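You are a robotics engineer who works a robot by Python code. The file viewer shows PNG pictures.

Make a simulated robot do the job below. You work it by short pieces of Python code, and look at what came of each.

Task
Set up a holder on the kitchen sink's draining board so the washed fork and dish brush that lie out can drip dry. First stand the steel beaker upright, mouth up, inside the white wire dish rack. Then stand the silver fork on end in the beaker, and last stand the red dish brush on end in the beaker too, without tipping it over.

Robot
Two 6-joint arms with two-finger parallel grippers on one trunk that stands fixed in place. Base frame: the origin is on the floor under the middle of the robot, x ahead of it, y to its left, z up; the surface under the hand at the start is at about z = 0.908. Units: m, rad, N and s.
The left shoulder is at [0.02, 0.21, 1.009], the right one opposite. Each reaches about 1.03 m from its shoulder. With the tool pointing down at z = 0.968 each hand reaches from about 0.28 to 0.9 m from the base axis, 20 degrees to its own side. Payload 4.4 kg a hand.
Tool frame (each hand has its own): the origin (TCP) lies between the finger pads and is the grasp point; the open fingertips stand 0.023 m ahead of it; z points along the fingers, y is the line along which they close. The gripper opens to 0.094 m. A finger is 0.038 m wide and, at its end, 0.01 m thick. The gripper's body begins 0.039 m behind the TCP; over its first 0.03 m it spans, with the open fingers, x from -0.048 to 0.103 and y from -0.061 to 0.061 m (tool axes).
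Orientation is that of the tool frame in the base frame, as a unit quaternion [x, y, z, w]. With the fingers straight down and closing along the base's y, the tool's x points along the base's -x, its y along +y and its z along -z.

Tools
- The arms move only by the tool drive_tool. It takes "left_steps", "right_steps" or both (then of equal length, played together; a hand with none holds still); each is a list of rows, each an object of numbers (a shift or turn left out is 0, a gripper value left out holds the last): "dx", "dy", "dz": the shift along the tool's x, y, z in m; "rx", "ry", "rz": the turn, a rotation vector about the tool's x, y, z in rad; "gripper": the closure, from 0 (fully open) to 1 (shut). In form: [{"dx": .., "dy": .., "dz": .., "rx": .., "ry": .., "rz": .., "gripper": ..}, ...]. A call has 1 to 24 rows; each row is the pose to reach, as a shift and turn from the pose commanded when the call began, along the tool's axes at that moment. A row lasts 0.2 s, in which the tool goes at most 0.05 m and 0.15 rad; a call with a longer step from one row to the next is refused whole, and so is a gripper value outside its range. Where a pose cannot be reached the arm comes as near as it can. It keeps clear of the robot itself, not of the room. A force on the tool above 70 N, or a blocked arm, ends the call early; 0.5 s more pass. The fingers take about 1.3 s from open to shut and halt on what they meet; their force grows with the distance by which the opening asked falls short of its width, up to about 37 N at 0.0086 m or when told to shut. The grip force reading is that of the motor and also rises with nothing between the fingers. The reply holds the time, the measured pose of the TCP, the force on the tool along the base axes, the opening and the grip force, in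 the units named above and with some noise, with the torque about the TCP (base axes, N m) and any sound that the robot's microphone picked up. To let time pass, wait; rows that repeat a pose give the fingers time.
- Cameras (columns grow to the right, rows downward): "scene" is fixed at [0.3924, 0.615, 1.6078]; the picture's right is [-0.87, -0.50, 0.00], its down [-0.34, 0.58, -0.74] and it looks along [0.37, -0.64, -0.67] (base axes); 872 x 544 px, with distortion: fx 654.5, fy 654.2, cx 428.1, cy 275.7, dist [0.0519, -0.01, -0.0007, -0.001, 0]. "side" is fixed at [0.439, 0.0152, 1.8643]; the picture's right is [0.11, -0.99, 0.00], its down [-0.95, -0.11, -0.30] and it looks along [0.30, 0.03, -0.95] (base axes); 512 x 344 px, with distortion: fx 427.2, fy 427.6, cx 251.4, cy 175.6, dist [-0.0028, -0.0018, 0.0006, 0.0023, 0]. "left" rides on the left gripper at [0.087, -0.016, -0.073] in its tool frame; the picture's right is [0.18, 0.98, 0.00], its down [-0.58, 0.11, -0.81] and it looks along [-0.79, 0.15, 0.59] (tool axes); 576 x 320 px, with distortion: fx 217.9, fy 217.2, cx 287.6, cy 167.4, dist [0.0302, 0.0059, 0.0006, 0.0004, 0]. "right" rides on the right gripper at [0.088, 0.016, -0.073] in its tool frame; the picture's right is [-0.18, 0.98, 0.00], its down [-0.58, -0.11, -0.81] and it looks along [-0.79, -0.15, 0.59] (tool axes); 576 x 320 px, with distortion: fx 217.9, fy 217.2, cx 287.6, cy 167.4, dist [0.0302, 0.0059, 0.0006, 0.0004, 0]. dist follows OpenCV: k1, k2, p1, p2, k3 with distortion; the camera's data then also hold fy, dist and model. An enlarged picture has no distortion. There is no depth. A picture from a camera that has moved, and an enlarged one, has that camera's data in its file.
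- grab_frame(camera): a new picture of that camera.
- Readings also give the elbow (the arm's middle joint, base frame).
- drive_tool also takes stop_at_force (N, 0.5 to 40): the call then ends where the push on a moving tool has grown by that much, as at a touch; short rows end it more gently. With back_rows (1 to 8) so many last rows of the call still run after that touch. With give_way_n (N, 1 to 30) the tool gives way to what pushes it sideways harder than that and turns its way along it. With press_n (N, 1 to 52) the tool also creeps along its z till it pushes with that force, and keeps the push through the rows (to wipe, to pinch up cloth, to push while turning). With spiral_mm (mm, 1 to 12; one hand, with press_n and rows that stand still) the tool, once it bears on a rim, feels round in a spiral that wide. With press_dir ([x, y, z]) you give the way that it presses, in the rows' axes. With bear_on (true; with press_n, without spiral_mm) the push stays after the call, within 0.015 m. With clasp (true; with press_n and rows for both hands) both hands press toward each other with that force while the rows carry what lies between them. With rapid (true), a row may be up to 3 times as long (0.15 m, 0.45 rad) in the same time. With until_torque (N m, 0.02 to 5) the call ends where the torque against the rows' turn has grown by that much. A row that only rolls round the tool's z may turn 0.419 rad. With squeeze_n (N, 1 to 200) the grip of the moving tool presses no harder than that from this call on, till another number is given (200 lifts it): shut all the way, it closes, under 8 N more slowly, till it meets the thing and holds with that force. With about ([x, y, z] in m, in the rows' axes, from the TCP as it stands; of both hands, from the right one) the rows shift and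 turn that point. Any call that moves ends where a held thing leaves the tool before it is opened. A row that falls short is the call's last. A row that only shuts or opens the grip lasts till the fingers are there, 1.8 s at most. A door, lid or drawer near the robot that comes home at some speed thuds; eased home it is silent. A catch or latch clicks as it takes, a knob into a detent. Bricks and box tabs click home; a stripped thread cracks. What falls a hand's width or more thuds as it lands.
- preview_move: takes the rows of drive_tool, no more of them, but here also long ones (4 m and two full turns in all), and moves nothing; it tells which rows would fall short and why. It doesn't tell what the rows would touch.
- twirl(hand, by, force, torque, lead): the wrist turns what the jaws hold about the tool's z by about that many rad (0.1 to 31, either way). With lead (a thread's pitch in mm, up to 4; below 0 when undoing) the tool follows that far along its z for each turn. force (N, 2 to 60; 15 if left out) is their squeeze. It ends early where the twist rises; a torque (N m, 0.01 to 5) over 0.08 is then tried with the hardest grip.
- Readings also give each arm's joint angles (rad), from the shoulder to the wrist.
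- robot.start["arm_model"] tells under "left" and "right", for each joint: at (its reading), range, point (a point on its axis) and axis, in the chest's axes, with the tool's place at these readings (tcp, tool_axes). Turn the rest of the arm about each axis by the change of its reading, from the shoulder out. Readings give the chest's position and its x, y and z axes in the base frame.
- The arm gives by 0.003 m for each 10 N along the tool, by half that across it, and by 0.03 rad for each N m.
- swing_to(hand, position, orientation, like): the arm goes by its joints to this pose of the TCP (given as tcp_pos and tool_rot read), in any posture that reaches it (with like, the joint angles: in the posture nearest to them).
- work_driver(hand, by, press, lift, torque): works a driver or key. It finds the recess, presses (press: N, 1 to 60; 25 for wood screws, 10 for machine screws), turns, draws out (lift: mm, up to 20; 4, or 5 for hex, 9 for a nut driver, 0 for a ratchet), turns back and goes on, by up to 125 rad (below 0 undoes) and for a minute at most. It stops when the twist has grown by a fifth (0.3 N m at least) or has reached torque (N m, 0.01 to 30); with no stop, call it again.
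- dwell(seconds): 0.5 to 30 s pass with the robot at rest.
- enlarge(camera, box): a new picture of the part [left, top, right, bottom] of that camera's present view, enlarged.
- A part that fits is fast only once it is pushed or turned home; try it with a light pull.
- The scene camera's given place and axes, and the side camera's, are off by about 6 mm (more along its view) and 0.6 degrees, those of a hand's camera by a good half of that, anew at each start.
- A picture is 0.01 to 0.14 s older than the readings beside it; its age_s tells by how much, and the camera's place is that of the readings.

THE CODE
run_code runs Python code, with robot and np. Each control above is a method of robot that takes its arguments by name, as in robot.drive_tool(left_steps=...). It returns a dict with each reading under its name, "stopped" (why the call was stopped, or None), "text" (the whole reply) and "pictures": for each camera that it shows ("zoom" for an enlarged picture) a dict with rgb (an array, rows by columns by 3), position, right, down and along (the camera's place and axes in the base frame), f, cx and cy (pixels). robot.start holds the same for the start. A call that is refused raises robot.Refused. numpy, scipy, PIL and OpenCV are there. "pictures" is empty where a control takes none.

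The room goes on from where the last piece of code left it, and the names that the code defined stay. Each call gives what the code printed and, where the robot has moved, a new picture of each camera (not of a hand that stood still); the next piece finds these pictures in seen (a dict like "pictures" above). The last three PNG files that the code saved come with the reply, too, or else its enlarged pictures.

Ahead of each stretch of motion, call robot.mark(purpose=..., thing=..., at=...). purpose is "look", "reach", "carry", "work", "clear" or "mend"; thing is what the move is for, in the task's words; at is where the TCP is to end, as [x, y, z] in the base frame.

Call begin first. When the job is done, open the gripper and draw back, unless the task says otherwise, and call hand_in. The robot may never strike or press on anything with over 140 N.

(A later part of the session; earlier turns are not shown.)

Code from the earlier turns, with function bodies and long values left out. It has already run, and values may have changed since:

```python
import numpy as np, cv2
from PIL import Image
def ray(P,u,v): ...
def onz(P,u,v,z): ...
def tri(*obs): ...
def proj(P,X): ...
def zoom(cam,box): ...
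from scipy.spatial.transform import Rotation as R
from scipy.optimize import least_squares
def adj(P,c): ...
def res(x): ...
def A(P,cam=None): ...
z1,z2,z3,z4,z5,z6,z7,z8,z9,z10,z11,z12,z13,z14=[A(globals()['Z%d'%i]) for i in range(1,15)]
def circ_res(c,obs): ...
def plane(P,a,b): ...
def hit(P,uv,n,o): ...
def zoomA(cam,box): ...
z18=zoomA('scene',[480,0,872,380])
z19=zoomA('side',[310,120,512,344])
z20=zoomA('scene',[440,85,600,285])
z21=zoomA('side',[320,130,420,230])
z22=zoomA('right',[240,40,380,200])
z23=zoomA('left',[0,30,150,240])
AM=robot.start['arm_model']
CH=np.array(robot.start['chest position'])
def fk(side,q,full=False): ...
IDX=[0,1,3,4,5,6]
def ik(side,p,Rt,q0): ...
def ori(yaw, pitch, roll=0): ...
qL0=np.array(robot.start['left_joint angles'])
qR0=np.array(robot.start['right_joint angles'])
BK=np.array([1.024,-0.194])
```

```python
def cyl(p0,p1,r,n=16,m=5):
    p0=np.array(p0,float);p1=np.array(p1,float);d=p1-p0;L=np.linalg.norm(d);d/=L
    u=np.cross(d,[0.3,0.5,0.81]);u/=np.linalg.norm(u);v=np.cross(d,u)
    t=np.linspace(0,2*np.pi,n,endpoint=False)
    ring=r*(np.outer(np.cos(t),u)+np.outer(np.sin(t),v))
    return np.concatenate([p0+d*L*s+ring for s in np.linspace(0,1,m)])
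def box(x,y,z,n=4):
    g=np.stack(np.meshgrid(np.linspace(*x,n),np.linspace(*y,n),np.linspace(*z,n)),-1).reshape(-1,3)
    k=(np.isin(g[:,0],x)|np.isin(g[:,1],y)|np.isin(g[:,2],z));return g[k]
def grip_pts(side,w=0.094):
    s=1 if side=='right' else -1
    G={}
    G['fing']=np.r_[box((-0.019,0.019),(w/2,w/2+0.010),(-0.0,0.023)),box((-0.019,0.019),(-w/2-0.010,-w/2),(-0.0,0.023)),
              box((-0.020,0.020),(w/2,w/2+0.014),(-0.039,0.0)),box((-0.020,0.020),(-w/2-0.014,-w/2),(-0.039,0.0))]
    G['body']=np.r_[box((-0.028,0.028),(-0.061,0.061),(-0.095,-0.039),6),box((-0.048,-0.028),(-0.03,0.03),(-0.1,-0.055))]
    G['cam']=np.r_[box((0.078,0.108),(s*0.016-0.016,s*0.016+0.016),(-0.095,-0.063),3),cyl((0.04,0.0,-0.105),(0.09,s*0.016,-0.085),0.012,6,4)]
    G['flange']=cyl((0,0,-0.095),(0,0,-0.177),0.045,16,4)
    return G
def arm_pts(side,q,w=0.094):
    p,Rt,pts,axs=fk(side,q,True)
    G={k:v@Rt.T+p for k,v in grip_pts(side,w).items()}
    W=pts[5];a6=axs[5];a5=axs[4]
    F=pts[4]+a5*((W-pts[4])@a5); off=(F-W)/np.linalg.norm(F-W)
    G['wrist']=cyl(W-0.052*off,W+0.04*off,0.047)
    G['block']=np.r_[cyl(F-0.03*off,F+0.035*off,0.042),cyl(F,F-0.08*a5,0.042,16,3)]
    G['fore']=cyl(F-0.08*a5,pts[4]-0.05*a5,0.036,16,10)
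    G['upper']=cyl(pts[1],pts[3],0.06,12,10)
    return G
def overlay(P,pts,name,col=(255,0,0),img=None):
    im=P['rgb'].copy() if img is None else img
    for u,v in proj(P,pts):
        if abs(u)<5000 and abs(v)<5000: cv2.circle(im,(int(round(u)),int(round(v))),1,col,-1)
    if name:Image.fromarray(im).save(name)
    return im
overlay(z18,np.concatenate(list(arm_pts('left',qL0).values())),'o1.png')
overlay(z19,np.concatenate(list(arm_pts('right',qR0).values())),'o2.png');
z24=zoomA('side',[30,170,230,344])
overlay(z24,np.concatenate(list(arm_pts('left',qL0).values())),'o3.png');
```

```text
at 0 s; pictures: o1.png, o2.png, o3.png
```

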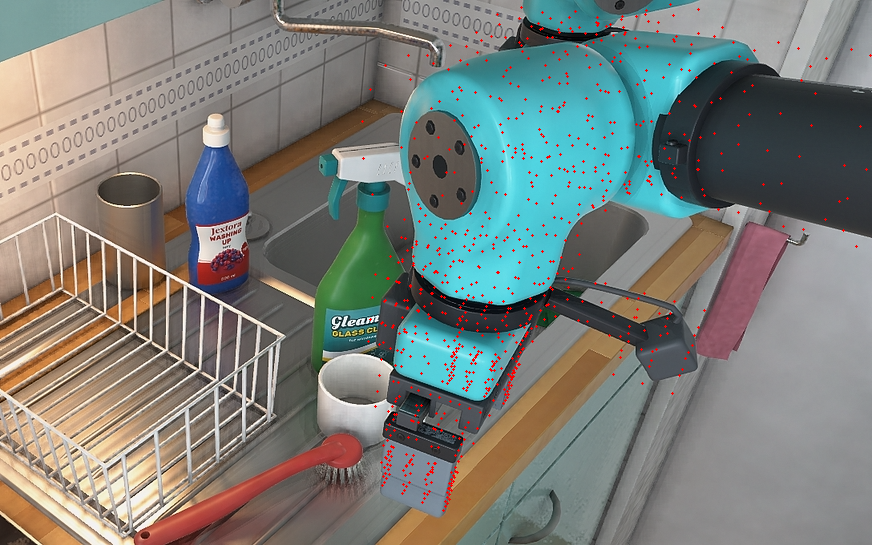

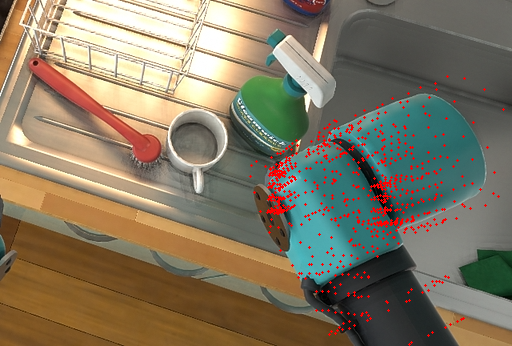

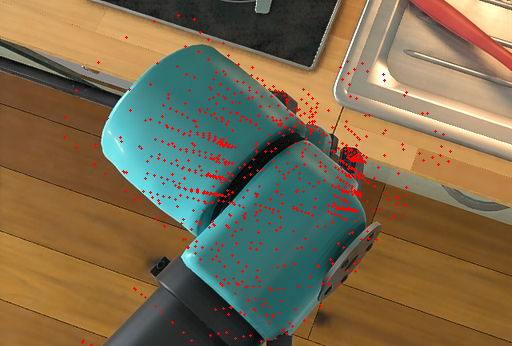

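```python
print('collar',tri((z20,436,143),(z21,262,160),(z22,298,252)))
print('nozzle',tri((z20,338,87),(z21,214,44)))
print('head front top',tri((z20,364,57),(z21,222,70)))
print('trigger tip',tri((z20,361,186),(z21,203,111),(z22,346,255),(z23,70,213)))
print('head back',tri((z21,322,205),(z22,240,245)))
print('blue collar',tri((z1,575,90),(z2,330,150),(z11,119,241),(z23,99,284)))
def loft(c,yaw,prof,n=32,dz=0.006):
    u=np.array([np.cos(yaw),np.sin(yaw)]);v=np.array([-u[1],u[0]]);prof=np.array(prof);out=[]
    t=np.linspace(0,2*np.pi,n,endpoint=False)
    for z in np.arange(prof[0,0],prof[-1,0]+1e-6,dz):
        a=np.interp(z,prof[:,0],prof[:,1]);b=np.interp(z,prof[:,0],prof[:,2])
        xy=np.array(c)+np.outer(a*np.cos(t),u)+np.outer(b*np.sin(t),v)
        out.append(np.c_[xy,np.full(n,z)])
    return np.concatenate(out)
BLUE=loft((0.924,-0.234),np.radians(57),[(0.903,.04,.026),(0.96,.04,.026),(0.975,.037,.025),(1.0,.041,.026),(1.02,.041,.026),(1.04,.034,.023),(1.085,.014,.014),(1.086,.016,.016),(1.108,.016,.016),(1.109,.01,.01),(1.128,.009,.009)])
SPR=loft((0.713,-0.186),np.radians(59),[(0.903,.05,.03),(1.01,.052,.031),(1.035,.045,.028),(1.085,.014,.014),(1.105,.013,.013),(1.106,.016,.016),(1.13,.016,.016)])
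ims=[overlay(P,np.r_[BLUE,SPR][::3],None) for P in (z20,z1)]
Image.fromarray(np.vstack(ims)).save('o1.png')
ims=[overlay(P,np.r_[BLUE,SPR][::3],None) for P in (z2,z21)]
Image.fromarray(np.vstack(ims)).save('o2.png')
ims=[overlay(P,np.r_[BLUE,SPR][::3],None) for P in (z22,z11)]
Image.fromarray(np.vstack(ims)).save('o3.png')
```

```text
collar (array([ 0.7007, -0.1767,  1.1181]), [0.004, 0.0051, 0.0035])
nozzle (array([ 0.7427, -0.1356,  1.1612]), [0.0011, 0.0011])
head front top (array([ 0.7252, -0.1352,  1.1807]), [0.0052, 0.0052])
trigger tip (array([ 0.73  , -0.1453,  1.103 ]), [0.0014, 0.0035, 0.0025, 0.0019])
head back (array([ 0.6737, -0.208 ,  1.126 ]), [0.0054, 0.0054])
blue collar (array([ 0.9213, -0.233 ,  1.1034]), [0.0025, 0.0037, 0.0024, 0.0018])
at 0 s; pictures: o1.png, o2.png, o3.png
```

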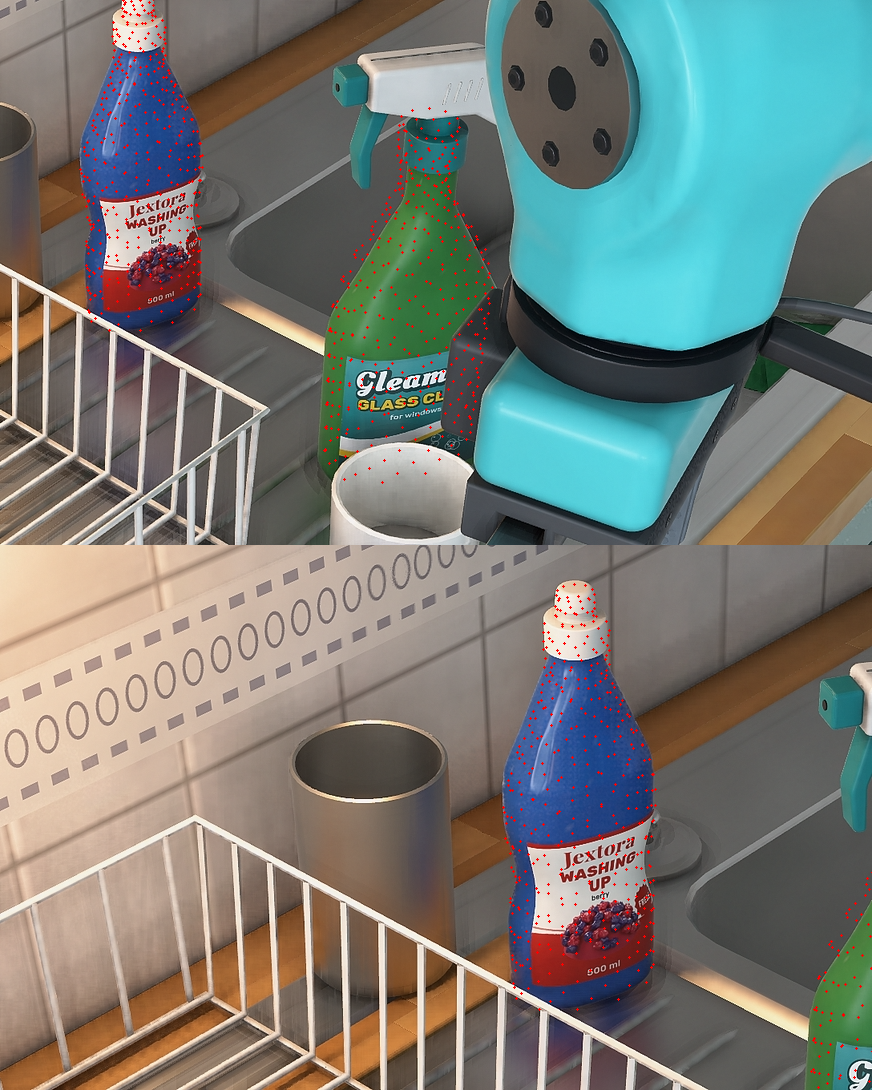

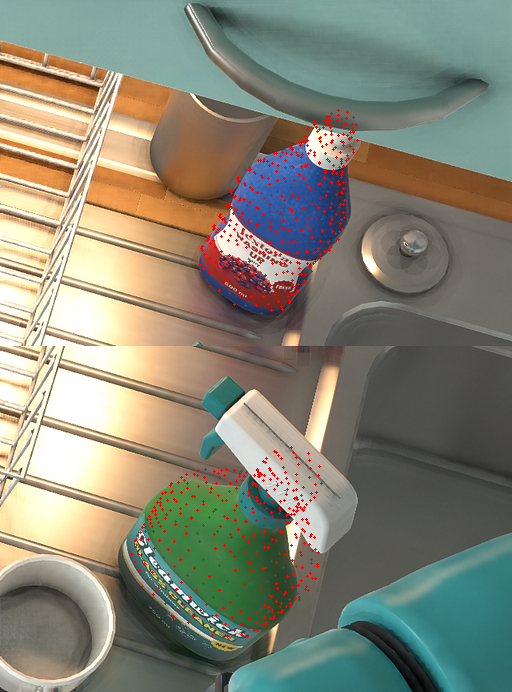

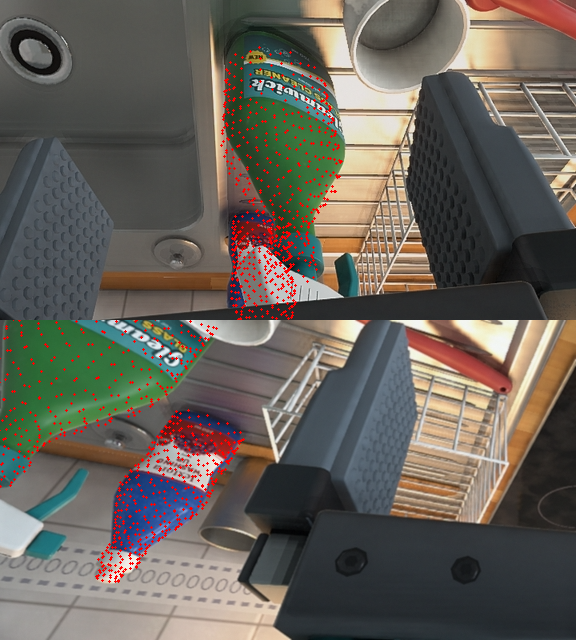

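```python
from scipy.spatial import cKDTree
import time
ang=np.radians(-11.4);KA=np.array([np.cos(ang),np.sin(ang),0]);KB=np.array([-np.sin(ang),np.cos(ang),0]);KZ=np.array([0,0,1.])
def K(a,b,z):return a*KA+b*KB+z*KZ
def toK(p):return np.array([p@KA,p@KB,p[2]])
def seg(p,q,s=0.004):
    n=int(np.linalg.norm(np.array(p)-q)/s)+2;return np.linspace(p,q,n)
SPC=np.array([0.703,-0.178]);su=np.array([0.515,0.857,0]);sv=np.array([-0.857,0.515,0])
SPR=loft(SPC,np.radians(59),[(0.903,.05,.03),(1.01,.052,.031),(1.035,.045,.028),(1.085,.014,.014),(1.105,.013,.013),(1.106,.016,.016),(1.135,.016,.016)])
hb=box((-0.042,0.058),(-0.013,0.013),(1.135,1.173),9)
SPR=np.r_[SPR,np.r_[SPC,0]+np.outer(hb[:,0],su)+np.outer(hb[:,1],sv)+np.outer(hb[:,2],KZ),cyl((0.73,-0.143,1.10),(0.725,-0.148,1.14),0.006,8,6)]
top=[K(.732,.333,1.014),K(.732,.093,1.014),K(1.084,.093,1.014),K(1.084,.333,1.014)]
bot=[K(.735,.322,.908),K(.735,.103,.908),K(1.081,.103,.908),K(1.081,.322,.908)]
RACK=np.concatenate([seg(top[i]*(1-s)+bot[i]*s,top[(i+1)%4]*(1-s)+bot[(i+1)%4]*s) for i in range(4) for s in np.linspace(0,1,14)])
MUG=loft((0.661,-0.081),0,[(0.903,.041,.041),(0.985,.041,.041)])
BEAK=loft(BK,0,[(0.908,.041,.041),(1.028,.041,.041)])
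ENV={'blue':cKDTree(BLUE),'spray':cKDTree(SPR),'rack':cKDTree(RACK),'mug':cKDTree(MUG)}
def segdist(P,a,b):
    d=b-a;t=np.clip((P-a)@d/(d@d),0,1);return np.linalg.norm(P-a-np.outer(t,d),axis=1)
def sd_cyl(P,a,b,r):
    d=b-a;L=np.linalg.norm(d);d=d/L;t=(P-a)@d;rad=np.linalg.norm(P-a-np.outer(t,d),axis=1)-r;ax=np.abs(t-L/2)-L/2
    return np.minimum(np.maximum(rad,ax),0)+np.hypot(np.maximum(rad,0),np.maximum(ax,0))
def sd_box(P,x,y,z):
    lo=np.array([x[0],y[0],z[0]]);hi=np.array([x[1],y[1],z[1]]);q=np.abs(P-(lo+hi)/2)-(hi-lo)/2
    return np.linalg.norm(np.maximum(q,0),axis=1)+np.minimum(q.max(1),0)
def clear(side,q,P,w=0.094):
    p,Rt,pts,axs=fk(side,q,True);L=(P-p)@Rt;s=1 if side=='right' else -1
    W=pts[5];a5=axs[4];F=pts[4]+a5*((W-pts[4])@a5); off=(F-W)/np.linalg.norm(F-W)
    La=L.copy();La[:,1]=np.abs(La[:,1])
    D={'fing':np.minimum(sd_box(La,(-.019,.019),(w/2,w/2+.010),(0,.023)),sd_box(La,(-.021,.021),(w/2,w/2+.014),(-.039,0))),
       'body':np.minimum(sd_box(L,(-.027,.027),(-.061,.061),(-.095,-.039)),sd_box(L,(-.048,-.02),(-.03,.03),(-.1,-.055))),
       'cam':np.minimum(sd_box(L,(.078,.108),(s*.016-.016,s*.016+.016),(-.095,-.063)),segdist(L,np.array([.04,0,-.108]),np.array([.09,s*.016,-.088]))-.012),
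       'flange':sd_cyl(L,np.array([0,0,-.095]),np.array([0,0,-.177]),.04),
       'wrist':sd_cyl(P,W-.05*off,W+.04*off,.041),
       'block':np.minimum(sd_cyl(P,F-.03*off,F+.035*off,.038),sd_cyl(P,F,F-.08*a5,.04)),
       'fore':segdist(P,F-.08*a5,pts[4]-.05*a5)-.032,
       'elbow':np.linalg.norm(P-pts[3],axis=1)-.09}
    k=min(D,key=lambda k:D[k].min());return round(float(D[k].min()),3),k
OB={'blue':BLUE,'spray':SPR,'rack':RACK,'mug':MUG}
def allik(side,p,Rt,tol=3e-4):
    sols=[]
    sg=1
    for q4 in(0.9,):
      for q5 in(-2.2,-0.7,0.7,2.2):
        for q6 in(0.6,-0.6):
            # seed q7 by best of few
            best=min(([ -0.1,1.2,0,q4,q5,q6,q7] for q7 in np.linspace(-2.8,2.8,8)),key=lambda q:np.linalg.norm(fk(side,q)[1]-Rt))
            q,e=ik(side,p,Rt,best)
            if e<tol and not any(np.abs(q-s).max()<0.05 for s in sols):sols.append(q)
    return sols
t=time.time()
for kind in('outer','rimL'):
 for pitch in(15,22,28):
  for yaw in(-30,-20,-10,0):
    Rt=ori(yaw,pitch);d=Rt[:,2].copy();d[2]=0;d/=np.linalg.norm(d)
    p=np.r_[BK,1.015]-0.010*d if kind=='outer' else np.r_[BK,1.03]-0.006*d+0.039*Rt[:,1]
    w=0.094 if kind=='outer' else 0.03
    for q in allik('right',p,Rt):
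        print(kind,pitch,yaw,np.round(q[IDX],2),{k:clear('right',q,v,w) for k,v in OB.items() if k!='mug'})
print(time.time()-t)
```

```text
outer 15 -30 [-0.12  1.47  0.37 -1.77  0.71  1.6 ] {'blue': (-0.016, 'body'), 'spray': (-0.022, 'fore'), 'rack': (-0.018, 'block')}
outer 15 -20 [-0.07  1.29  0.73 -2.1   0.56  1.91] {'blue': (-0.024, 'body'), 'spray': (-0.03, 'fore'), 'rack': (0.004, 'body')}
outer 15 -20 [-0.08  1.41  0.13  1.89 -0.52 -2.2 ] {'blue': (-0.024, 'body'), 'spray': (-0.031, 'fore'), 'rack': (0.004, 'body')}
outer 15 -10 [-0.01  1.23  0.8  -2.35  0.37  2.09] {'blue': (-0.025, 'body'), 'spray': (-0.023, 'fore'), 'rack': (0.02, 'fing')}
outer 15 -10 [-0.04  1.3   0.36  1.93 -0.31 -2.24] {'blue': (-0.025, 'body'), 'spray': (-0.022, 'fore'), 'rack': (0.02, 'fing')}
outer 15 0 [ 0.04  1.22  0.73 -2.8   0.14  2.45] {'blue': (-0.025, 'body'), 'spray': (0.021, 'fore'), 'rack': (0.022, 'fing')}
outer 15 0 [ 0.03  1.26  0.48  2.49 -0.1  -2.84] {'blue': (-0.025, 'body'), 'spray': (0.021, 'fore'), 'rack': (0.022, 'fing')}
outer 22 -20 [-0.1   1.31  0.66 -1.76  0.54  1.6 ] {'blue': (-0.022, 'body'), 'spray': (-0.03, 'fore'), 'rack': (0.008, 'body')}
outer 22 -10 [-0.05  1.24  0.78 -1.92  0.36  1.69] {'blue': (-0.026, 'body'), 'spray': (-0.03, 'fore'), 'rack': (0.02, 'fing')}
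outer 22 -10 [-0.02  1.34  0.25  2.32 -0.42 -2.63] {'blue': (-0.026, 'body'), 'spray': (-0.009, 'fore'), 'rack': (0.02, 'fing')}
outer 22 0 [-0.01  1.21  0.8  -2.09  0.15  1.77] {'blue': (-0.026, 'body'), 'spray': (-0.007, 'fore'), 'rack': (0.022, 'fing')}
outer 28 -20 [-0.14  1.41  0.39 -1.29  0.61  1.13] {'blue': (-0.021, 'body'), 'spray': (-0.009, 'fore'), 'rack': (-0.009, 'block')}
outer 28 -10 [-0.1   1.27  0.68 -1.43  0.4   1.22] {'blue': (-0.025, 'body'), 'spray': (-0.031, 'fore'), 'rack': (0.015, 'block')}
outer 28 0 [-0.08  1.24  0.71 -1.19  0.26  0.91] {'blue': (-0.022, 'body'), 'spray': (-0.031, 'fore'), 'rack': (0.022, 'fing')}
rimL 15 -10 [-0.08  1.3   0.67 -2.11  0.38  1.86] {'blue': (-0.002, 'body'), 'spray': (-0.03, 'fore'), 'rack': (0.0, 'body')}
rimL 15 0 [-0.02  1.24  0.73 -2.52  0.19  2.2 ] {'blue': (-0.012, 'body'), 'spray': (-0.016, 'fore'), 'rack': (0.0, 'body')}
rimL 15 0 [-0.02  1.3   0.38  2.46 -0.18 -2.8 ] {'blue': (-0.012, 'body'), 'spray': (-0.009, 'fore'), 'rack': (0.0, 'body')}
rimL 22 -10 [-0.13  1.33  0.57 -1.59  0.4   1.36] {'blue': (0.0, 'body'), 'spray': (-0.017, 'fore'), 'rack': (-0.01, 'block')}
rimL 22 0 [-0.08  1.24  0.75 -1.83  0.21  1.53] {'blue': (-0.01, 'body'), 'spray': (-0.03, 'fore'), 'rack': (0.006, 'body')}
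rimL 28 0 [-0.15  1.31  0.53 -0.97  0.36  0.7 ] {'blue': (-0.007, 'body'), 'spray': (-0.022, 'fore'), 'rack': (0.011, 'body')}
19.642548322677612
at 0 s; pictures: none, as the robot has not moved
```

```python
t=time.time();out=[]
for pitch in(12,16,20,24,28):
  for yaw in(-20,-14,-8,-2,4,10):
    Rt=ori(yaw,pitch,180);d=Rt[:,2].copy();d[2]=0;d/=np.linalg.norm(d)
    p=np.r_[BK,1.02]-0.012*d
    for q0 in([-0.02,1.25,0,0.7,2.3,-0.4,0.5],[-0.02,1.25,0,0.7,1.5,-0.4,1.2],[-0.02,1.25,0,0.7,-2.7,-0.3,-0.7]):
        q,e=ik('right',p,Rt,q0)
        if e<3e-4: out.append((clear('right',q,SPR)[0],pitch,yaw,tuple(np.round(q[IDX],2))))
for o in sorted(set(out),reverse=True)[:20]:print(o[:3],np.array(o[3]))
print('left on blue')
for pitch in(5,12,20,26):
  for yaw in(-45,-35,-26,-15):
    Rt=ori(yaw,pitch);d=Rt[:,2].copy();d[2]=0;d/=np.linalg.norm(d)
    p=np.array([0.923,-0.234,1.10])-0.003*d
    for q0 in([-0.6,1.2,0,0.7,-0.3,0.4,0.3],[-0.6,1.2,0,0.7,-1.6,0.4,1.5],[-0.6,1.2,0,0.7,1.2,0.4,-1.2]):
        q,e=ik('left',p,Rt,q0)
        if e<3e-4: print(pitch,yaw,np.round(q[IDX],2),clear('left',q,RACK),clear('left',q,BEAK));break
    else: print(pitch,yaw,'no',round(e,4))
print(time.time()-t)
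```

```text
(0.046, 24, 10) [ 0.06  1.25  0.56 -2.84 -0.22 -0.72]
(0.024, 20, 4) [ 0.04  1.21  0.75 -2.55  0.04 -0.95]
(0.018, 12, -2) [ 0.04  1.21  0.76 -2.84  0.23 -0.64]
(0.014, 28, -2) [ 0.02  1.35  0.22  2.76 -0.49  0.04]
(0.012, 24, -2) [ 0.02  1.29  0.37  2.66 -0.34  0.14]
(0.011, 20, -2) [ 0.02  1.26  0.43  2.54 -0.24  0.27]
(0.01, 16, -2) [ 0.02  1.21  0.79 -2.59  0.2  -0.88]
(0.007, 16, -2) [ 0.01  1.25  0.46  2.34 -0.16  0.47]
(-0.003, 20, -2) [ 0.    1.2   0.81 -2.26  0.19 -1.19]
(-0.007, 24, -8) [-0.01  1.32  0.27  2.44 -0.43  0.39]
(-0.007, 12, -2) [-0.01  1.25  0.46  1.98 -0.12  0.83]
(-0.009, 12, -8) [ 0.    1.22  0.81 -2.56  0.36 -0.87]
(-0.01, 28, -20) [-0.14  1.36  0.48 -1.36  0.6  -1.93]
(-0.013, 20, -8) [-0.02  1.29  0.35  2.26 -0.34  0.57]
(-0.015, 16, -8) [-0.01  1.21  0.82 -2.36  0.33 -1.06]
(-0.02, 20, -14) [-0.05  1.34  0.25  2.13 -0.46  0.72]
(-0.021, 24, -2) [-0.04  1.2   0.81 -1.84  0.21 -1.6 ]
(-0.022, 16, -8) [-0.03  1.27  0.39  2.03 -0.28  0.8 ]
(-0.024, 20, -8) [-0.03  1.21  0.82 -2.11  0.32 -1.29]
(-0.025, 28, -14) [-0.11  1.28  0.65 -1.44  0.48 -1.88]
left on blue
5 -45 [-0.44  1.36  0.67 -1.19 -0.3   0.82] (0.054, 'block') (0.052, 'fing')
5 -35 [-0.52  1.36  0.59 -0.34 -0.1   0.04] (0.065, 'wrist') (0.053, 'fing')
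5 -26 no 0.0022
5 -15 [-0.44  1.37  0.67 -2.47  0.37  2.2 ] (0.052, 'block') (0.058, 'fing')
12 -45 [-0.39  1.38  0.58 -1.85 -0.28  1.45] (0.018, 'block') (0.05, 'fing')
12 -35 [-0.51  1.35  0.63 -0.79 -0.01  0.48] (0.09, 'body') (0.051, 'fing')
12 -26 [-0.41  1.35  0.64 -2.47  0.08  2.16] (0.045, 'block') (0.053, 'fing')
12 -15 [-0.48  1.36  0.67 -2.08  0.33  1.84] (0.071, 'block') (0.058, 'fing')
20 -45 no 0.0169
20 -35 no 0.0065
20 -26 [-0.54  1.4   0.48 -0.87  0.27  0.6 ] (0.101, 'body') (0.053, 'fing')
20 -15 [-0.55  1.43  0.48 -1.31  0.4   1.09] (0.103, 'fing') (0.058, 'fing')
26 -45 no 0.025
26 -35 no 0.0155
26 -26 no 0.0101
26 -15 no 0.0212
9.21555757522583
at 0 s; pictures: none, as the robot has not moved
```

```python
z25=zoomA('right',[0,0,290,200])
z26=zoomA('scene',[420,0,780,230])
z27=zoomA('side',[380,90,512,344])
```

```text
at 0 s; pictures: 026_zoom.png, 027_zoom.png, 028_zoom.png
```

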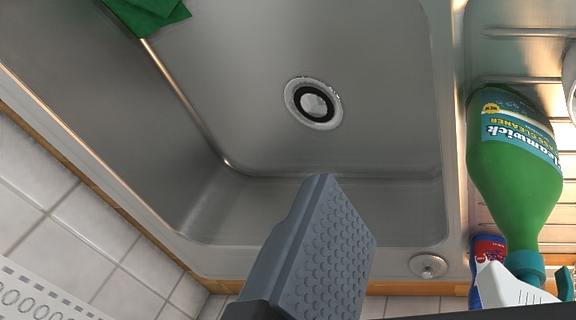

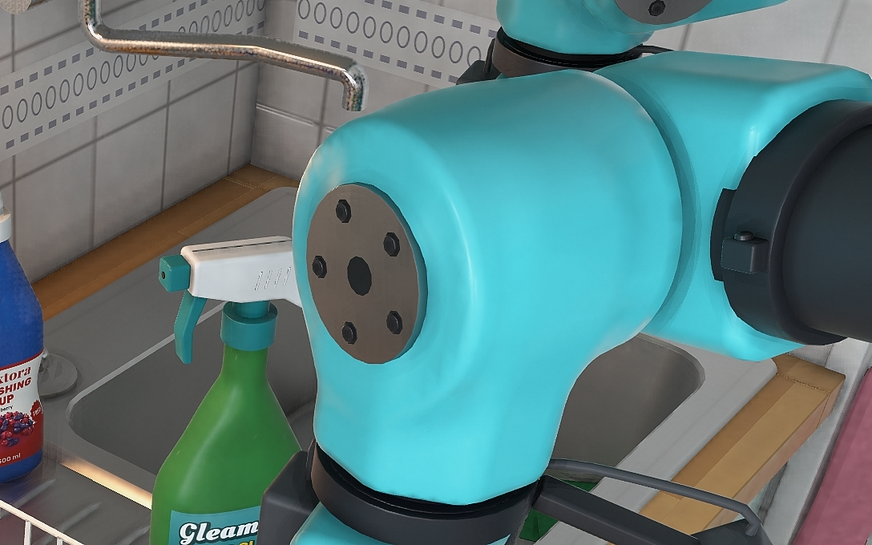

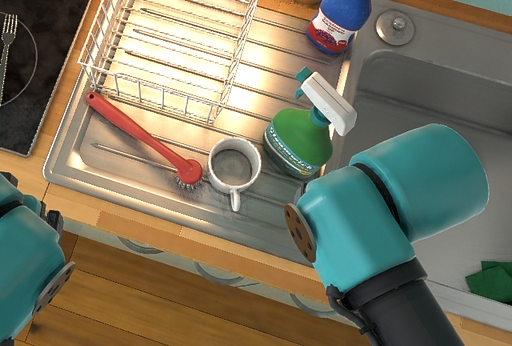

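```python
for n,P,uv in [('left rim',z25,(437,100)),('left rim',z25,(447,220)),('far rim',z25,(410,246)),('far rim',z25,(215,243)),('right rim',z25,(100,160)),('right rim',z25,(10,70)),
   ('left rim s',z27,(357,70)),('left rim s',z27,(335,160)),('far rim s',z27,(390,52)),('far rim s',z27,(505,82)),('near rim s',z27,(445,286)),('near rim s',z27,(505,302)),('front edge',z27,(200,262)),('front edge',z27,(330,297)),('knob',z27,(394,28))]:
    print(n,toK(onz(P,*uv,0.908)))
n1,o1=plane(z25,(255,177),(425,176)); n2,o2=plane(z27,(375,94),(510,128))
print('floor far edge',toK(hit(z25,(255,177),n2,o2)),toK(hit(z25,(425,176),n2,o2)))
print('cloth corner',[ (toK(a),b) for a,b in [tri((z25,191,14),(z27,466,278)),tri((z25,182,1),(z27,466,278)),tri((z25,191,14),(z27,481,262))]])
for z in(0.72,0.74,0.76):
    print(z,'drain',toK(onz(z25,313,103,z)),toK(onz(z25,284,96,z)),'cloth',toK(onz(z27,466,278,z)),'floor far',toK(onz(z25,255,177,z)),toK(onz(z27,440,110,z)),'floor right',toK(onz(z25,185,100,z)))
# tap: assume over the basin's middle
for b in(-0.25,-0.3,-0.35,-0.4):
    print(b,toK(hit(z26,(353,105),KB,K(0,b,0))),toK(hit(z26,(95,40),KB,K(0,b,0))))
for a in(1.03,1.06,1.09):
    print(a,toK(hit(z26,(95,40),KA,K(a,0,0))))
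```

```text
left rim [ 0.7008 -0.1223  0.908 ]
left rim [ 0.8905 -0.1236  0.908 ]
far rim [ 0.9538 -0.1898  0.908 ]
far rim [ 0.9498 -0.5124  0.908 ]
right rim [ 0.7854 -0.5616  0.908 ]
right rim [ 0.6744 -0.5589  0.908 ]
left rim s [ 0.9051 -0.1132  0.908 ]
left rim s [ 0.7335 -0.1117  0.908 ]
far rim s [ 0.9571 -0.162   0.908 ]
far rim s [ 0.9619 -0.3646  0.908 ]
near rim s [ 0.5869 -0.321   0.908 ]
near rim s [ 0.5916 -0.4141  0.908 ]
front edge [0.5039 0.057  0.908 ]
front edge [ 0.5152 -0.1523  0.908 ]
knob [ 1.0059 -0.1599  0.908 ]
floor far edge [ 0.9752 -0.5333  0.7104] [ 0.9516 -0.1809  0.7309]
cloth corner [(array([ 0.616 , -0.346 ,  0.9076]), [0.0082, 0.0082]), (array([ 0.6164, -0.3593,  0.8861]), [0.0034, 0.0034]), (array([ 0.673 , -0.4428,  0.7608]), [0.0013, 0.0013])]
0.72 drain [ 0.8107 -0.3515  0.72  ] [ 0.7994 -0.3945  0.72  ] cloth [ 0.645  -0.4396  0.72  ] floor far [ 0.9672 -0.5257  0.72  ] [ 0.9637 -0.3371  0.72  ] floor right [ 0.8081 -0.5607  0.72  ]
0.74 drain [ 0.7996 -0.3418  0.74  ] [ 0.7886 -0.3833  0.74  ] cloth [ 0.6412 -0.4301  0.74  ] floor far [ 0.9506 -0.5099  0.74  ] [ 0.9544 -0.3294  0.74  ] floor right [ 0.7971 -0.5436  0.74  ]
0.76 drain [ 0.7884 -0.3321  0.76  ] [ 0.7779 -0.372   0.76  ] cloth [ 0.6374 -0.4206  0.76  ] floor far [ 0.9339 -0.494   0.76  ] [ 0.945  -0.3217  0.76  ] floor right [ 0.786  -0.5265  0.76  ]
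-0.25 [ 0.7995 -0.25    1.1669] [ 1.0296 -0.25    1.154 ]
-0.3 [ 0.8283 -0.3     1.1432] [ 1.0708 -0.3     1.1296]
-0.35 [ 0.8571 -0.35    1.1194] [ 1.1121 -0.35    1.1051]
-0.4 [ 0.886  -0.4     1.0957] [ 1.1533 -0.4     1.0807]
1.03 [ 1.03   -0.2505  1.1538]
1.06 [ 1.06   -0.2869  1.136 ]
1.09 [ 1.09   -0.3232  1.1182]
at 0 s; pictures: none, as the robot has not moved
```

```python
CUP=np.array([K(a,b,z) for a in(0.785,) for b in np.arange(-0.6,0.47,0.01) for z in np.arange(1.353,1.6,0.01)]+[K(a,b,1.353) for a in np.arange(.785,1.11,0.01) for b in np.arange(-0.6,0.47,0.01)])
for uv in[(207,66),(300,133),(392,116)]:
    print('handle',[toK(onz(z10,*uv,z)) for z in(1.39,1.41)])
HND=np.concatenate([cyl(K(.75,-0.1,z),K(.75,0.1,z),0.008,8,20) for z in(1.39,1.41)])
CUP=np.r_[CUP,HND]
t=time.time()
for pitch in(27,30):
 for yaw in(-12,-6,0):
  Rt=ori(yaw,pitch,180);d=Rt[:,2].copy();d[2]=0;d/=np.linalg.norm(d)
  q,e=ik('right',np.r_[BK,1.018]-0.01*d,Rt,[-0.1,1.25,0,0.7,-1.2,0.4,-2.0]);print('grasp',pitch,yaw,np.round(q[IDX],2),round(e,4),clear('right',q,RACK),clear('right',q,MUG))
pitch=29
for a in(0.85,0.89,0.93,0.97):
 for b in(0.17,0.22):
  for yaw in(-10,5,15,25,35,45):
    Rt=ori(yaw,pitch,180);d=Rt[:,2].copy();d[2]=0;d/=np.linalg.norm(d)
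    p=K(a,b,1.022)-0.01*d
    for q0 in([0,1.1,0,1.0,-0.8,0.3,-2.4],[0,1.1,0,1.0,1.0,0.3,1.8]):
        q,e=ik('right',p,Rt,q0)
        if e<3e-4: print(a,b,yaw,np.round(q[IDX],2),clear('right',q,RACK),clear('right',q,MUG))
print(time.time()-t)
```

```text
handle [array([0.7986, 0.0768, 1.39  ]), array([0.783 , 0.0778, 1.41  ])]
handle [array([0.768 , 0.0091, 1.39  ]), array([0.7536, 0.013 , 1.41  ])]
handle [array([ 0.7979, -0.0442,  1.39  ]), array([ 0.7823, -0.038 ,  1.41  ])]
grasp 27 -12 [-0.1   1.27  0.68 -1.5   0.43 -1.84] 0.0 (0.014, 'block') (0.076, 'block')
grasp 27 -6 [-0.08  1.24  0.73 -1.48  0.32 -1.9 ] 0.0 (0.021, 'fing') (0.083, 'block')
grasp 27 0 [-0.07  1.23  0.74 -1.32  0.23 -2.1 ] 0.0 (0.022, 'fing') (0.089, 'block')
grasp 30 -12 [-0.12  1.31  0.56 -1.23  0.49 -2.11] 0.0 (0.01, 'block') (0.081, 'fore')
grasp 30 -6 [-0.11  1.28  0.62 -1.16  0.39 -2.22] 0.0 (0.021, 'fing') (0.088, 'block')
grasp 30 0 [-0.11  1.27  0.59 -0.9   0.35 -2.53] 0.0 (0.022, 'fing') (0.099, 'block')
0.85 0.17 -10 [-0.31  0.98  1.45 -2.05  0.68 -1.06] (0.011, 'body') (0.035, 'block')
0.85 0.17 -10 [-0.35  1.02  1.05  1.61 -0.63  1.47] (0.011, 'body') (0.083, 'body')
0.85 0.17 5 [-0.24  0.94  1.48 -2.36  0.43 -0.96] (0.004, 'body') (0.026, 'block')
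0.85 0.17 5 [-0.3   0.97  1.12  1.65 -0.36  1.29] (0.004, 'body') (0.068, 'wrist')
0.85 0.17 15 [-0.18  0.93  1.43 -2.7   0.25 -0.77] (0.004, 'body') (0.032, 'block')
0.85 0.17 15 [-0.24  0.95  1.14  1.91 -0.16  0.92] (0.004, 'body') (0.064, 'wrist')
0.85 0.17 35 [-0.26  0.92  1.44 -0.82 -0.15 -2.79] (-0.005, 'body') (0.059, 'block')
0.85 0.17 35 [-0.28  0.95  1.16  0.59  0.18  2.11] (-0.005, 'body') (0.067, 'wrist')
0.85 0.17 45 [-0.17  0.93  1.43 -1.53 -0.31 -2.23] (-0.005, 'body') (0.027, 'block')
0.85 0.17 45 [-0.23  0.97  1.06  0.73  0.4   1.88] (-0.005, 'body') (0.074, 'wrist')
0.85 0.22 -10 [-0.38  1.06  1.34 -1.94  0.7  -1.14] (0.011, 'body') (0.067, 'block')
0.85 0.22 -10 [-0.4   1.1   0.91  1.7  -0.67  1.38] (0.011, 'body') (0.112, 'body')
0.85 0.22 5 [-0.3   1.01  1.39 -2.22  0.45 -1.07] (0.009, 'body') (0.044, 'block')
0.85 0.22 5 [-0.34  1.04  1.    1.75 -0.4   1.2 ] (0.009, 'body') (0.09, 'wrist')
0.85 0.22 15 [-0.25  0.99  1.37 -2.49  0.27 -0.93] (0.01, 'block') (0.029, 'block')
0.85 0.22 15 [-0.29  1.02  1.04  2.   -0.21  0.86] (0.011, 'body') (0.082, 'wrist')
0.85 0.22 35 [-0.32  0.99  1.33 -0.73 -0.09 -2.83] (0.02, 'body') (0.08, 'block')
0.85 0.22 35 [-0.34  1.01  1.11  0.34  0.14  2.39] (0.02, 'body') (0.073, 'wrist')
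0.85 0.22 45 [-0.22  1.    1.34 -1.57 -0.27 -2.15] (0.008, 'block') (0.028, 'block')
0.85 0.22 45 [-0.3   1.03  0.98  0.63  0.38  2.01] (0.018, 'body') (0.075, 'wrist')
0.89 0.17 -10 [-0.3   1.05  1.29 -1.96  0.63 -1.19] (0.013, 'block') (0.045, 'block')
0.89 0.17 -10 [-0.31  1.09  0.87  1.75 -0.61  1.28] (0.015, 'fing') (0.091, 'wrist')
0.89 0.17 5 [-0.22  1.01  1.33 -2.25  0.37 -1.1 ] (0.002, 'block') (0.028, 'block')
0.89 0.17 5 [-0.25  1.04  0.95  1.9  -0.33  1.  ] (0.004, 'body') (0.075, 'wrist')
0.89 0.17 15 [-0.17  1.    1.28 -2.57  0.17 -0.91] (0.004, 'body') (0.033, 'block')
0.89 0.17 15 [-0.18  1.02  1.01  2.36 -0.15  0.44] (0.004, 'body') (0.081, 'wrist')
0.89 0.17 35 [-0.2   0.99  1.31 -1.32 -0.16 -2.32] (-0.005, 'body') (0.034, 'block')
0.89 0.17 35 [-0.26  1.03  0.99  0.44  0.26  2.25] (-0.005, 'body') (0.087, 'wrist')
0.89 0.17 45 [-0.12  1.02  1.22 -1.89 -0.37 -1.89] (-0.005, 'body') (0.047, 'block')
0.89 0.17 45 [-0.22  1.06  0.86  0.61  0.49  2.  ] (-0.005, 'body') (0.099, 'wrist')
0.89 0.22 -10 [-0.36  1.13  1.16 -1.84  0.66 -1.29] (0.013, 'block') (0.075, 'block')
0.89 0.22 -10 [-0.36  1.18  0.71  1.84 -0.66  1.19] (0.029, 'wrist') (0.129, 'wrist')
0.89 0.22 5 [-0.29  1.08  1.23 -2.08  0.4  -1.23] (-0.002, 'block') (0.051, 'block')
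0.89 0.22 5 [-0.3   1.12  0.83  1.99 -0.39  0.92] (0.03, 'wrist') (0.104, 'wrist')
0.89 0.22 15 [-0.24  1.06  1.22 -2.3   0.21 -1.13] (-0.009, 'block') (0.041, 'block')
0.89 0.22 15 [-0.23  1.09  0.89  2.36 -0.22  0.46] (0.037, 'wrist') (0.105, 'wrist')
0.89 0.22 35 [-0.24  1.06  1.21 -1.43 -0.12 -2.18] (-0.005, 'block') (0.039, 'block')
0.89 0.22 35 [-0.32  1.1   0.91  0.27  0.25  2.46] (0.024, 'body') (0.094, 'wrist')
0.89 0.22 45 [-0.16  1.09  1.11 -2.   -0.35 -1.74] (0.003, 'block') (0.049, 'block')
0.89 0.22 45 [-0.28  1.13  0.77  0.52  0.48  2.13] (0.018, 'body') (0.1, 'wrist')
0.93 0.17 -10 [-0.28  1.14  1.1  -1.83  0.59 -1.36] (-0.01, 'block') (0.057, 'block')
0.93 0.17 -10 [-0.28  1.19  0.64  1.93 -0.6   1.05] (0.015, 'fing') (0.11, 'wrist')
0.93 0.17 5 [-0.22  1.09  1.16 -2.04  0.32 -1.32] (-0.01, 'block') (0.045, 'block')
0.93 0.17 5 [-0.21  1.13  0.76  2.19 -0.34  0.67] (0.004, 'body') (0.097, 'wrist')
0.93 0.17 15 [-0.17  1.08  1.14 -2.25  0.12 -1.23] (0.004, 'body') (0.041, 'block')
0.93 0.17 15 [-0.14  1.11  0.86  2.73 -0.18  0.05] (0.004, 'body') (0.111, 'wrist')
0.93 0.17 25 [-0.25  1.08  1.09 -0.77  0.03 -2.74] (-0.001, 'body') (0.075, 'block')
0.93 0.17 35 [-0.12  1.09  1.07 -2.02 -0.24 -1.66] (-0.005, 'body') (0.057, 'block')
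0.93 0.17 35 [-0.24  1.14  0.76  0.34  0.38  2.35] (-0.005, 'body') (0.12, 'wrist')
0.93 0.17 45 [-0.08  1.14  0.92 -2.23 -0.48 -1.55] (-0.005, 'body') (0.087, 'block')
0.93 0.17 45 [-0.2   1.19  0.58  0.5   0.62  2.13] (-0.005, 'body') (0.135, 'wrist')
0.93 0.22 -10 [-0.35  1.24  0.92 -1.67  0.63 -1.5 ] (-0.009, 'block') (0.082, 'block')
0.93 0.22 -10 [-0.32  1.31  0.42  2.04 -0.68  0.92] (0.035, 'wrist') (0.134, 'elbow')
0.93 0.22 5 [-0.29  1.17  1.03 -1.83  0.36 -1.5 ] (-0.007, 'block') (0.062, 'block')
0.93 0.22 5 [-0.25  1.22  0.6   2.27 -0.42  0.61] (0.038, 'wrist') (0.13, 'wrist')
0.93 0.22 15 [-0.25  1.15  1.05 -1.9   0.17 -1.54] (-0.004, 'block') (0.054, 'block')
0.93 0.22 15 [-0.2   1.2   0.7   2.68 -0.27  0.13] (0.039, 'body') (0.119, 'block')
0.93 0.22 35 [-0.15  1.18  0.89 -2.35 -0.27 -1.31] (0.005, 'block') (0.067, 'block')
0.93 0.22 35 [-0.3   1.22  0.64  0.21  0.4   2.51] (0.024, 'body') (0.125, 'wrist')
0.93 0.22 45 [-0.12  1.24  0.74 -2.38 -0.51 -1.36] (0.018, 'body') (0.075, 'block')
0.93 0.22 45 [-0.26  1.3   0.4   0.4   0.66  2.26] (0.018, 'body') (0.129, 'elbow')
0.97 0.17 -10 [-0.28  1.26  0.81 -1.59  0.57 -1.65] (0.006, 'block') (0.067, 'block')
0.97 0.17 -10 [-0.23  1.36  0.26  2.2  -0.66  0.71] (0.015, 'fing') (0.103, 'elbow')
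0.97 0.17 5 [-0.23  1.2   0.93 -1.65  0.3  -1.72] (-0.004, 'block') (0.059, 'block')
0.97 0.17 5 [-0.17  1.26  0.49  2.5  -0.41  0.34] (0.004, 'body') (0.131, 'block')
0.97 0.17 15 [-0.22  1.18  0.93 -1.36  0.14 -2.09] (-0.003, 'block') (0.065, 'block')
0.97 0.17 25 [-0.09  1.23  0.69 -2.76 -0.29 -0.83] (-0.001, 'body') (0.096, 'block')
0.97 0.17 25 [-0.26  1.24  0.61 -0.08  0.34  2.84] (-0.001, 'body') (0.125, 'block')
0.97 0.17 35 [-0.07  1.27  0.61 -2.54 -0.47 -1.13] (-0.005, 'body') (0.098, 'block')
0.97 0.17 35 [-0.22  1.34  0.32  0.24  0.62  2.46] (-0.005, 'body') (0.112, 'elbow')
0.97 0.22 5 [-0.31  1.32  0.68 -1.3   0.38 -2.05] (0.011, 'block') (0.081, 'block')
0.97 0.22 15 [-0.31  1.32  0.63 -0.84  0.29 -2.58] (0.026, 'block') (0.095, 'block')
7.381043195724487
at 0 s; pictures: none, as the robot has not moved
```

```python
z28=zoomA('scene',[470,90,550,160])
z29=zoomA('side',[348,132,408,196])
z30=zoomA('scene',[270,210,470,335])
```

```text
at 0 s; pictures: 029_zoom.png, 030_zoom.png, 031_zoom.png
```

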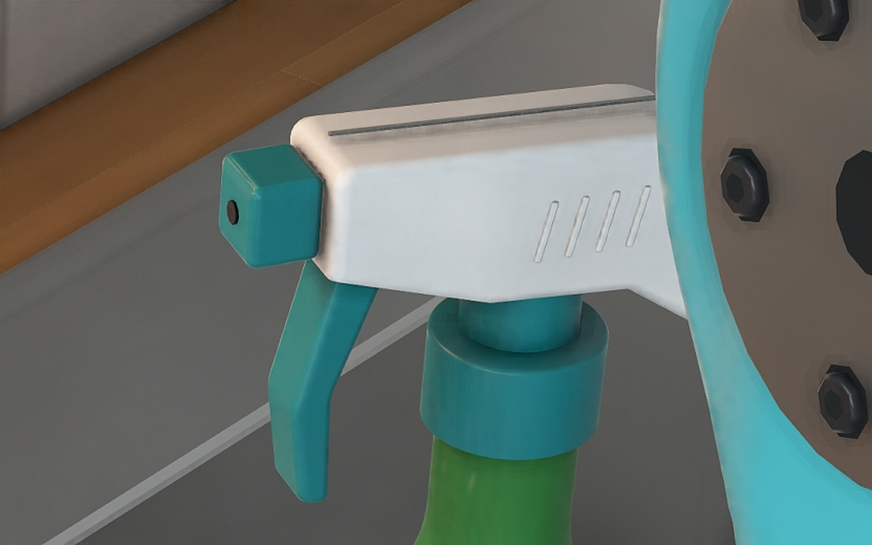

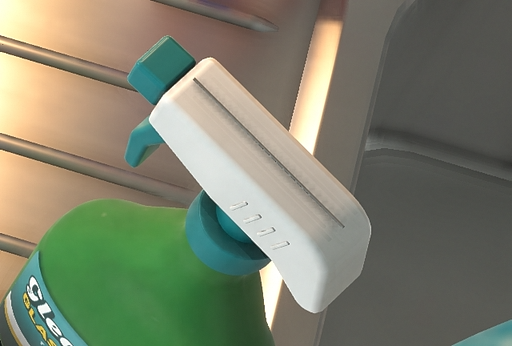

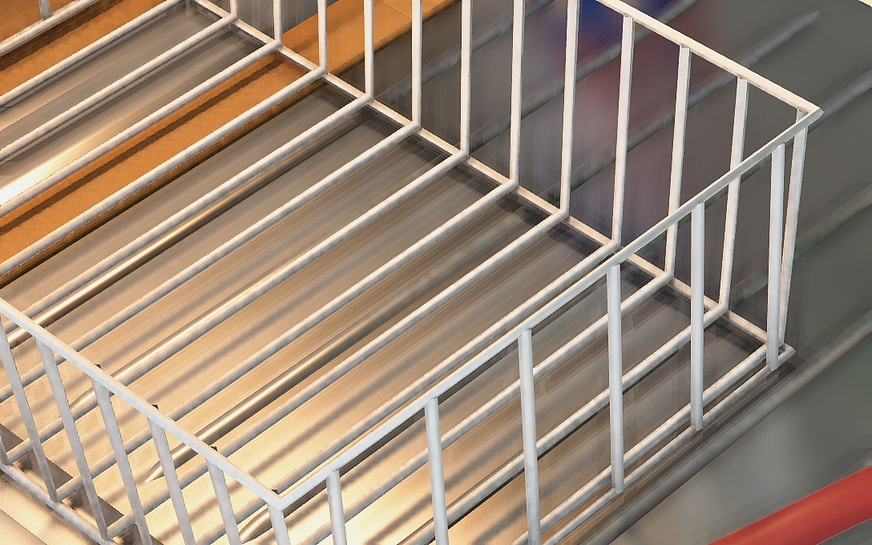

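```python
s0=tri((z28,329,133),(z29,194,78));print('seam front',s0)
print('seam back',onz(z29,344,227,s0[0][2]),onz(z28,654,97,s0[0][2]))
print('groove',tri((z28,547,231),(z29,239,206)),tri((z28,639,215),(z29,282,245)))
print('tail',onz(z29,318,313,1.125))
for uv in[(233,14),(278,42),(323,70),(370,99),(417,126),(466,155),(515,183),(565,215),(617,245),(670,277),(724,310),(775,342)]:
    print(np.round(toK(onz(z30,*uv,0.912)),4),end=' ')
from scipy.interpolate import PchipInterpolator, CubicSpline
def quat2R(q):return R.from_quat(q).as_matrix()
STATE={'left':dict(p=np.array(robot.start['left_tcp_pos']),R=quat2R(robot.start['left_tool_rot']),q=qL0.copy()),
       'right':dict(p=np.array(robot.start['right_tcp_pos']),R=quat2R(robot.start['right_tool_rot']),q=qR0.copy())}
def upd(r):
    for s in('left','right'):
        STATE[s]['p']=np.array(r[s+'_tcp_pos']);STATE[s]['R']=quat2R(r[s+'_tool_rot']);STATE[s]['q']=np.array(r[s+'_joint angles'])
        STATE[s]['w']=r[s+'_width'];STATE[s]['f']=np.array(r[s+'_ft_force'])
def rdist(A_,B_):return np.linalg.norm(cv2.Rodrigues(A_.T@B_)[0])
def path(wps,vl=0.04,va=0.125,ease=(2,2),n=None):
    # wps: list of (xyz,(yaw,pitch,roll)); smooth curve, eased at both ends; returns poses after the first
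    X=np.array([np.r_[p,o] for p,o in wps],float)
    d=[max(np.linalg.norm(X[i+1,:3]-X[i,:3])/vl,rdist(ori(*X[i,3:]),ori(*X[i+1,3:]))/va,1e-3) for i in range(len(X)-1)]
    s=np.r_[0,np.cumsum(d)];f=PchipInterpolator(s,X)
    u=np.linspace(0,s[-1],400);Y=f(u);Rs=[ori(*y[3:]) for y in Y]
    c=np.r_[0,np.cumsum([max(np.linalg.norm(Y[i+1,:3]-Y[i,:3])/vl,rdist(Rs[i],Rs[i+1])/va,1e-9) for i in range(399)])]
    N=n or int(np.ceil(c[-1]+(ease[0]+ease[1])/2))
    w=np.ones(N)
    for i in range(min(ease[0],N)):w[i]=min(w[i],(i+1)/(ease[0]+1))
    for i in range(min(ease[1],N)):w[N-1-i]=min(w[N-1-i],(i+1)/(ease[1]+1))
    cc=np.cumsum(w)/w.sum()*c[-1]
    return [(y[:3],ori(*y[3:])) for y in f(np.interp(cc,c,u))]
def rows(side,poses,grip=None,base=None):
    p0,R0=base or (STATE[side]['p'],STATE[side]['R']);out=[]
    for i,(p,Rt) in enumerate(poses):
        d=R0.T@(p-p0);rv=R.from_matrix(R0.T@Rt).as_rotvec()
        r=dict(zip(['dx','dy','dz','rx','ry','rz'],map(float,np.r_[d,rv])))
        g=grip[i] if isinstance(grip,(list,np.ndarray)) else grip
        if g is not None:r['gripper']=float(g)
        out.append(r)
    return out
def check(side,poses,obs,w=0.094,q=None,held=None,verbose=True):
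    q=STATE[side]['q'] if q is None else q;worst={};qs=[]
    for i,(p,Rt) in enumerate(poses):
        qn,e=ik(side,p,Rt,q);dq=np.abs(qn-q).max();q=qn;qs.append(q)
        cl={k:clear(side,q,v,w) for k,v in obs.items()}
        if held is not None:
            H=held@Rt.T+p
            for k,v in obs.items():cl['held-'+k]=(round(float(cKDTree(v).query(H)[0].min()),3),'')
        for k,v in cl.items():
            if k not in worst or v[0]<worst[k][0]:worst[k]=(v[0],v[1],i)
        if verbose:print(i,np.round(p,3),np.round(q[IDX],2),'err %.4f dq %.2f'%(e,dq))
    print(worst);return qs
```

```text
seam front (array([ 0.7316, -0.1482,  1.1737]), [0.0007, 0.0007])
seam back [ 0.6859 -0.1967  1.1737] [ 0.6882 -0.1894  1.1737]
groove (array([ 0.6969, -0.1687,  1.1543]), [0.0007, 0.0007]) (array([ 0.6853, -0.1829,  1.154 ]), [0.0007, 0.0007])
tail [ 0.6721 -0.2034  1.125 ]
[1.0299 0.1033 0.912 ] [1.0021 0.1038 0.912 ] [0.975  0.1043 0.912 ] [0.9475 0.1048 0.912 ] [0.9216 0.1043 0.912 ] [0.8948 0.1042 0.912 ] [0.869  0.1037 0.912 ] [0.842  0.1047 0.912 ] [0.8158 0.1042 0.912 ] [0.7893 0.1044 0.912 ] [0.7628 0.1047 0.912 ] [0.7381 0.1054 0.912 ]
at 0 s; pictures: none, as the robot has not moved
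```

```python
n1,o1=plane(z28,(329,133),(654,97)); 
print(hit(z29,(194,78),n1,o1),hit(z29,(344,227),n1,o1))
SPC=np.array([0.7035,-0.178]);SY=48;su=np.array([np.cos(np.radians(SY)),np.sin(np.radians(SY)),0]);sv=np.array([-su[1],su[0],0])
for z in(1.12,1.125,1.13,1.135):print(z,proj(z28,np.r_[SPC,z]),proj(z29,np.r_[SPC,z]))
SPR=loft(SPC,np.radians(SY),[(0.903,.05,.031),(1.01,.052,.032),(1.035,.045,.028),(1.085,.014,.014),(1.105,.013,.013),(1.106,.016,.016),(1.13,.016,.016)])
hb=box((-0.038,0.058),(-0.013,0.013),(1.137,1.174),9)
SPR=np.r_[SPR,np.r_[SPC,0]+np.outer(hb[:,0],su)+np.outer(hb[:,1],sv)+np.outer(hb[:,2],KZ),cyl((0.732,-0.146,1.10),(0.727,-0.152,1.14),0.006,8,6)]
oS=(SY,62,0);gS=np.r_[SPC,1.161]-0.002*su;zS=ori(*oS)[:,2]
preS=gS-0.055*zS
P1=path([(STATE['right']['p'],(0,90,0)),(gS-0.075*zS+np.array([-0.02,0.005,0]),(SY*0.8,66,0)),(preS,oS)])
qs=check('right',P1,{'spray':SPR,'cup':CUP},0.06)
BASIN=np.concatenate([seg(K(a0,b0,z),K(a1,b1,z),0.008) for z in np.arange(0.74,0.91,0.012) for (a0,b0,a1,b1) in[(.59,-.118,.955,-.118),(.59,-.118,.59,-.56),(.955,-.118,.955,-.56)]])
TAP=cyl(K(1.11,-.32,1.125),K(.83,-.32,1.13),0.035,8,30)
tS=K(0.705,-0.225,0.735+(1.161-0.902))
held=(SPR-gS)@ori(*oS)
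P2=path([(gS,oS),(gS+[-0.003,-0.008,0.025],oS),(gS+[-0.02,-0.06,0.035],oS),(np.r_[tS[:2],1.17],oS),(tS+[0,0,0.03],oS)])
qs=check('right',P2,{'basin':BASIN,'cup':CUP,'tap':TAP,'mug':MUG},0.026,q=qs[-1],held=held)
print(robot.preview_move(right_steps=rows('right',[P1[-1],(gS,ori(*oS)),P2[3],P2[-1]]))['text'])
```

```text
[ 0.7306 -0.1481  1.1745] [ 0.6868 -0.1975  1.1709]
1.12 [[520.8983 370.0973]] [[239.3198 220.195 ]]
1.125 [[523.3655 346.1045]] [[243.3429 215.6184]]
1.13 [[525.8504 321.9408]] [[247.4157 210.9854]]
1.135 [[528.353  297.6045]] [[251.5389 206.295 ]]
0 [ 0.559 -0.189  1.218] [-0.4   0.32  1.64 -0.34  1.32  0.47] err 0.0000 dq 0.03
1 [ 0.569 -0.192  1.221] [-0.39  0.31  1.63 -0.36  1.28  0.4 ] err 0.0000 dq 0.07
2 [ 0.584 -0.195  1.224] [-0.38  0.32  1.62 -0.38  1.21  0.29] err 0.0000 dq 0.11
3 [ 0.6   -0.197  1.225] [-0.36  0.32  1.6  -0.37  1.15  0.17] err 0.0000 dq 0.12
4 [ 0.616 -0.199  1.227] [-0.34  0.33  1.58 -0.35  1.09  0.03] err 0.0000 dq 0.14
5 [ 0.633 -0.2    1.227] [-0.32  0.35  1.54 -0.3   1.04 -0.12] err 0.0000 dq 0.15
6 [ 0.65  -0.201  1.227] [-0.29  0.37  1.49 -0.23  1.02 -0.28] err 0.0000 dq 0.16
7 [ 0.667 -0.2    1.224] [-0.27  0.41  1.43 -0.15  1.   -0.45] err 0.0000 dq 0.17
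8 [ 0.679 -0.199  1.215] [-0.25  0.44  1.4  -0.09  1.   -0.57] err 0.0000 dq 0.12
9 [ 0.685 -0.199  1.21 ] [-0.24  0.45  1.38 -0.06  1.   -0.63] err 0.0000 dq 0.06
{'spray': (0.017, 'fing', 8), 'cup': (0.042, 'wrist', 9)}
0 [ 0.701 -0.181  1.173] [-0.24  0.51  1.4  -0.06  0.92 -0.63] err 0.0000 dq 0.07
1 [ 0.696 -0.195  1.19 ] [-0.23  0.48  1.38 -0.06  0.96 -0.64] err 0.0000 dq 0.04
2 [ 0.685 -0.229  1.196] [-0.18  0.45  1.39 -0.04  0.99 -0.7 ] err 0.0000 dq 0.05
3 [ 0.675 -0.263  1.195] [-0.13  0.42  1.41 -0.02  1.   -0.75] err 0.0000 dq 0.06
4 [ 0.665 -0.298  1.191] [-0.08  0.39  1.42  0.    1.01 -0.82] err 0.0000 dq 0.06
5 [ 0.655 -0.332  1.185] [-0.02  0.37  1.43  0.02  1.02 -0.88] err 0.0000 dq 0.07
6 [ 0.647 -0.36   1.168] [ 0.04  0.37  1.45  0.04  1.01 -0.95] err 0.0000 dq 0.06
7 [ 0.647 -0.36   1.132] [ 0.06  0.39  1.51  0.05  0.93 -0.98] err 0.0000 dq 0.08
8 [ 0.647 -0.36   1.096] [ 0.08  0.41  1.56  0.07  0.85 -1.01] err 0.0000 dq 0.08
9 [ 0.647 -0.36   1.06 ] [ 0.1   0.44  1.61  0.08  0.78 -1.04] err 0.0000 dq 0.07
10 [ 0.647 -0.36   1.036] [ 0.11  0.46  1.63  0.09  0.73 -1.07] err 0.0000 dq 0.05
11 [ 0.647 -0.36   1.024] [ 0.12  0.48  1.64  0.1   0.71 -1.08] err 0.0000 dq 0.02
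{'basin': (0.123, 'cam', 11), 'cup': (0.038, 'wrist', 1), 'tap': (0.078, 'body', 8), 'mug': (0.17, 'fing', 0), 'held-basin': (0.025, '', 4), 'held-cup': (0.147, '', 2), 'held-tap': (0.123, '', 6), 'held-mug': (0.032, '', 0)}
every row is in reach
at 0 s; pictures: scene, side
```

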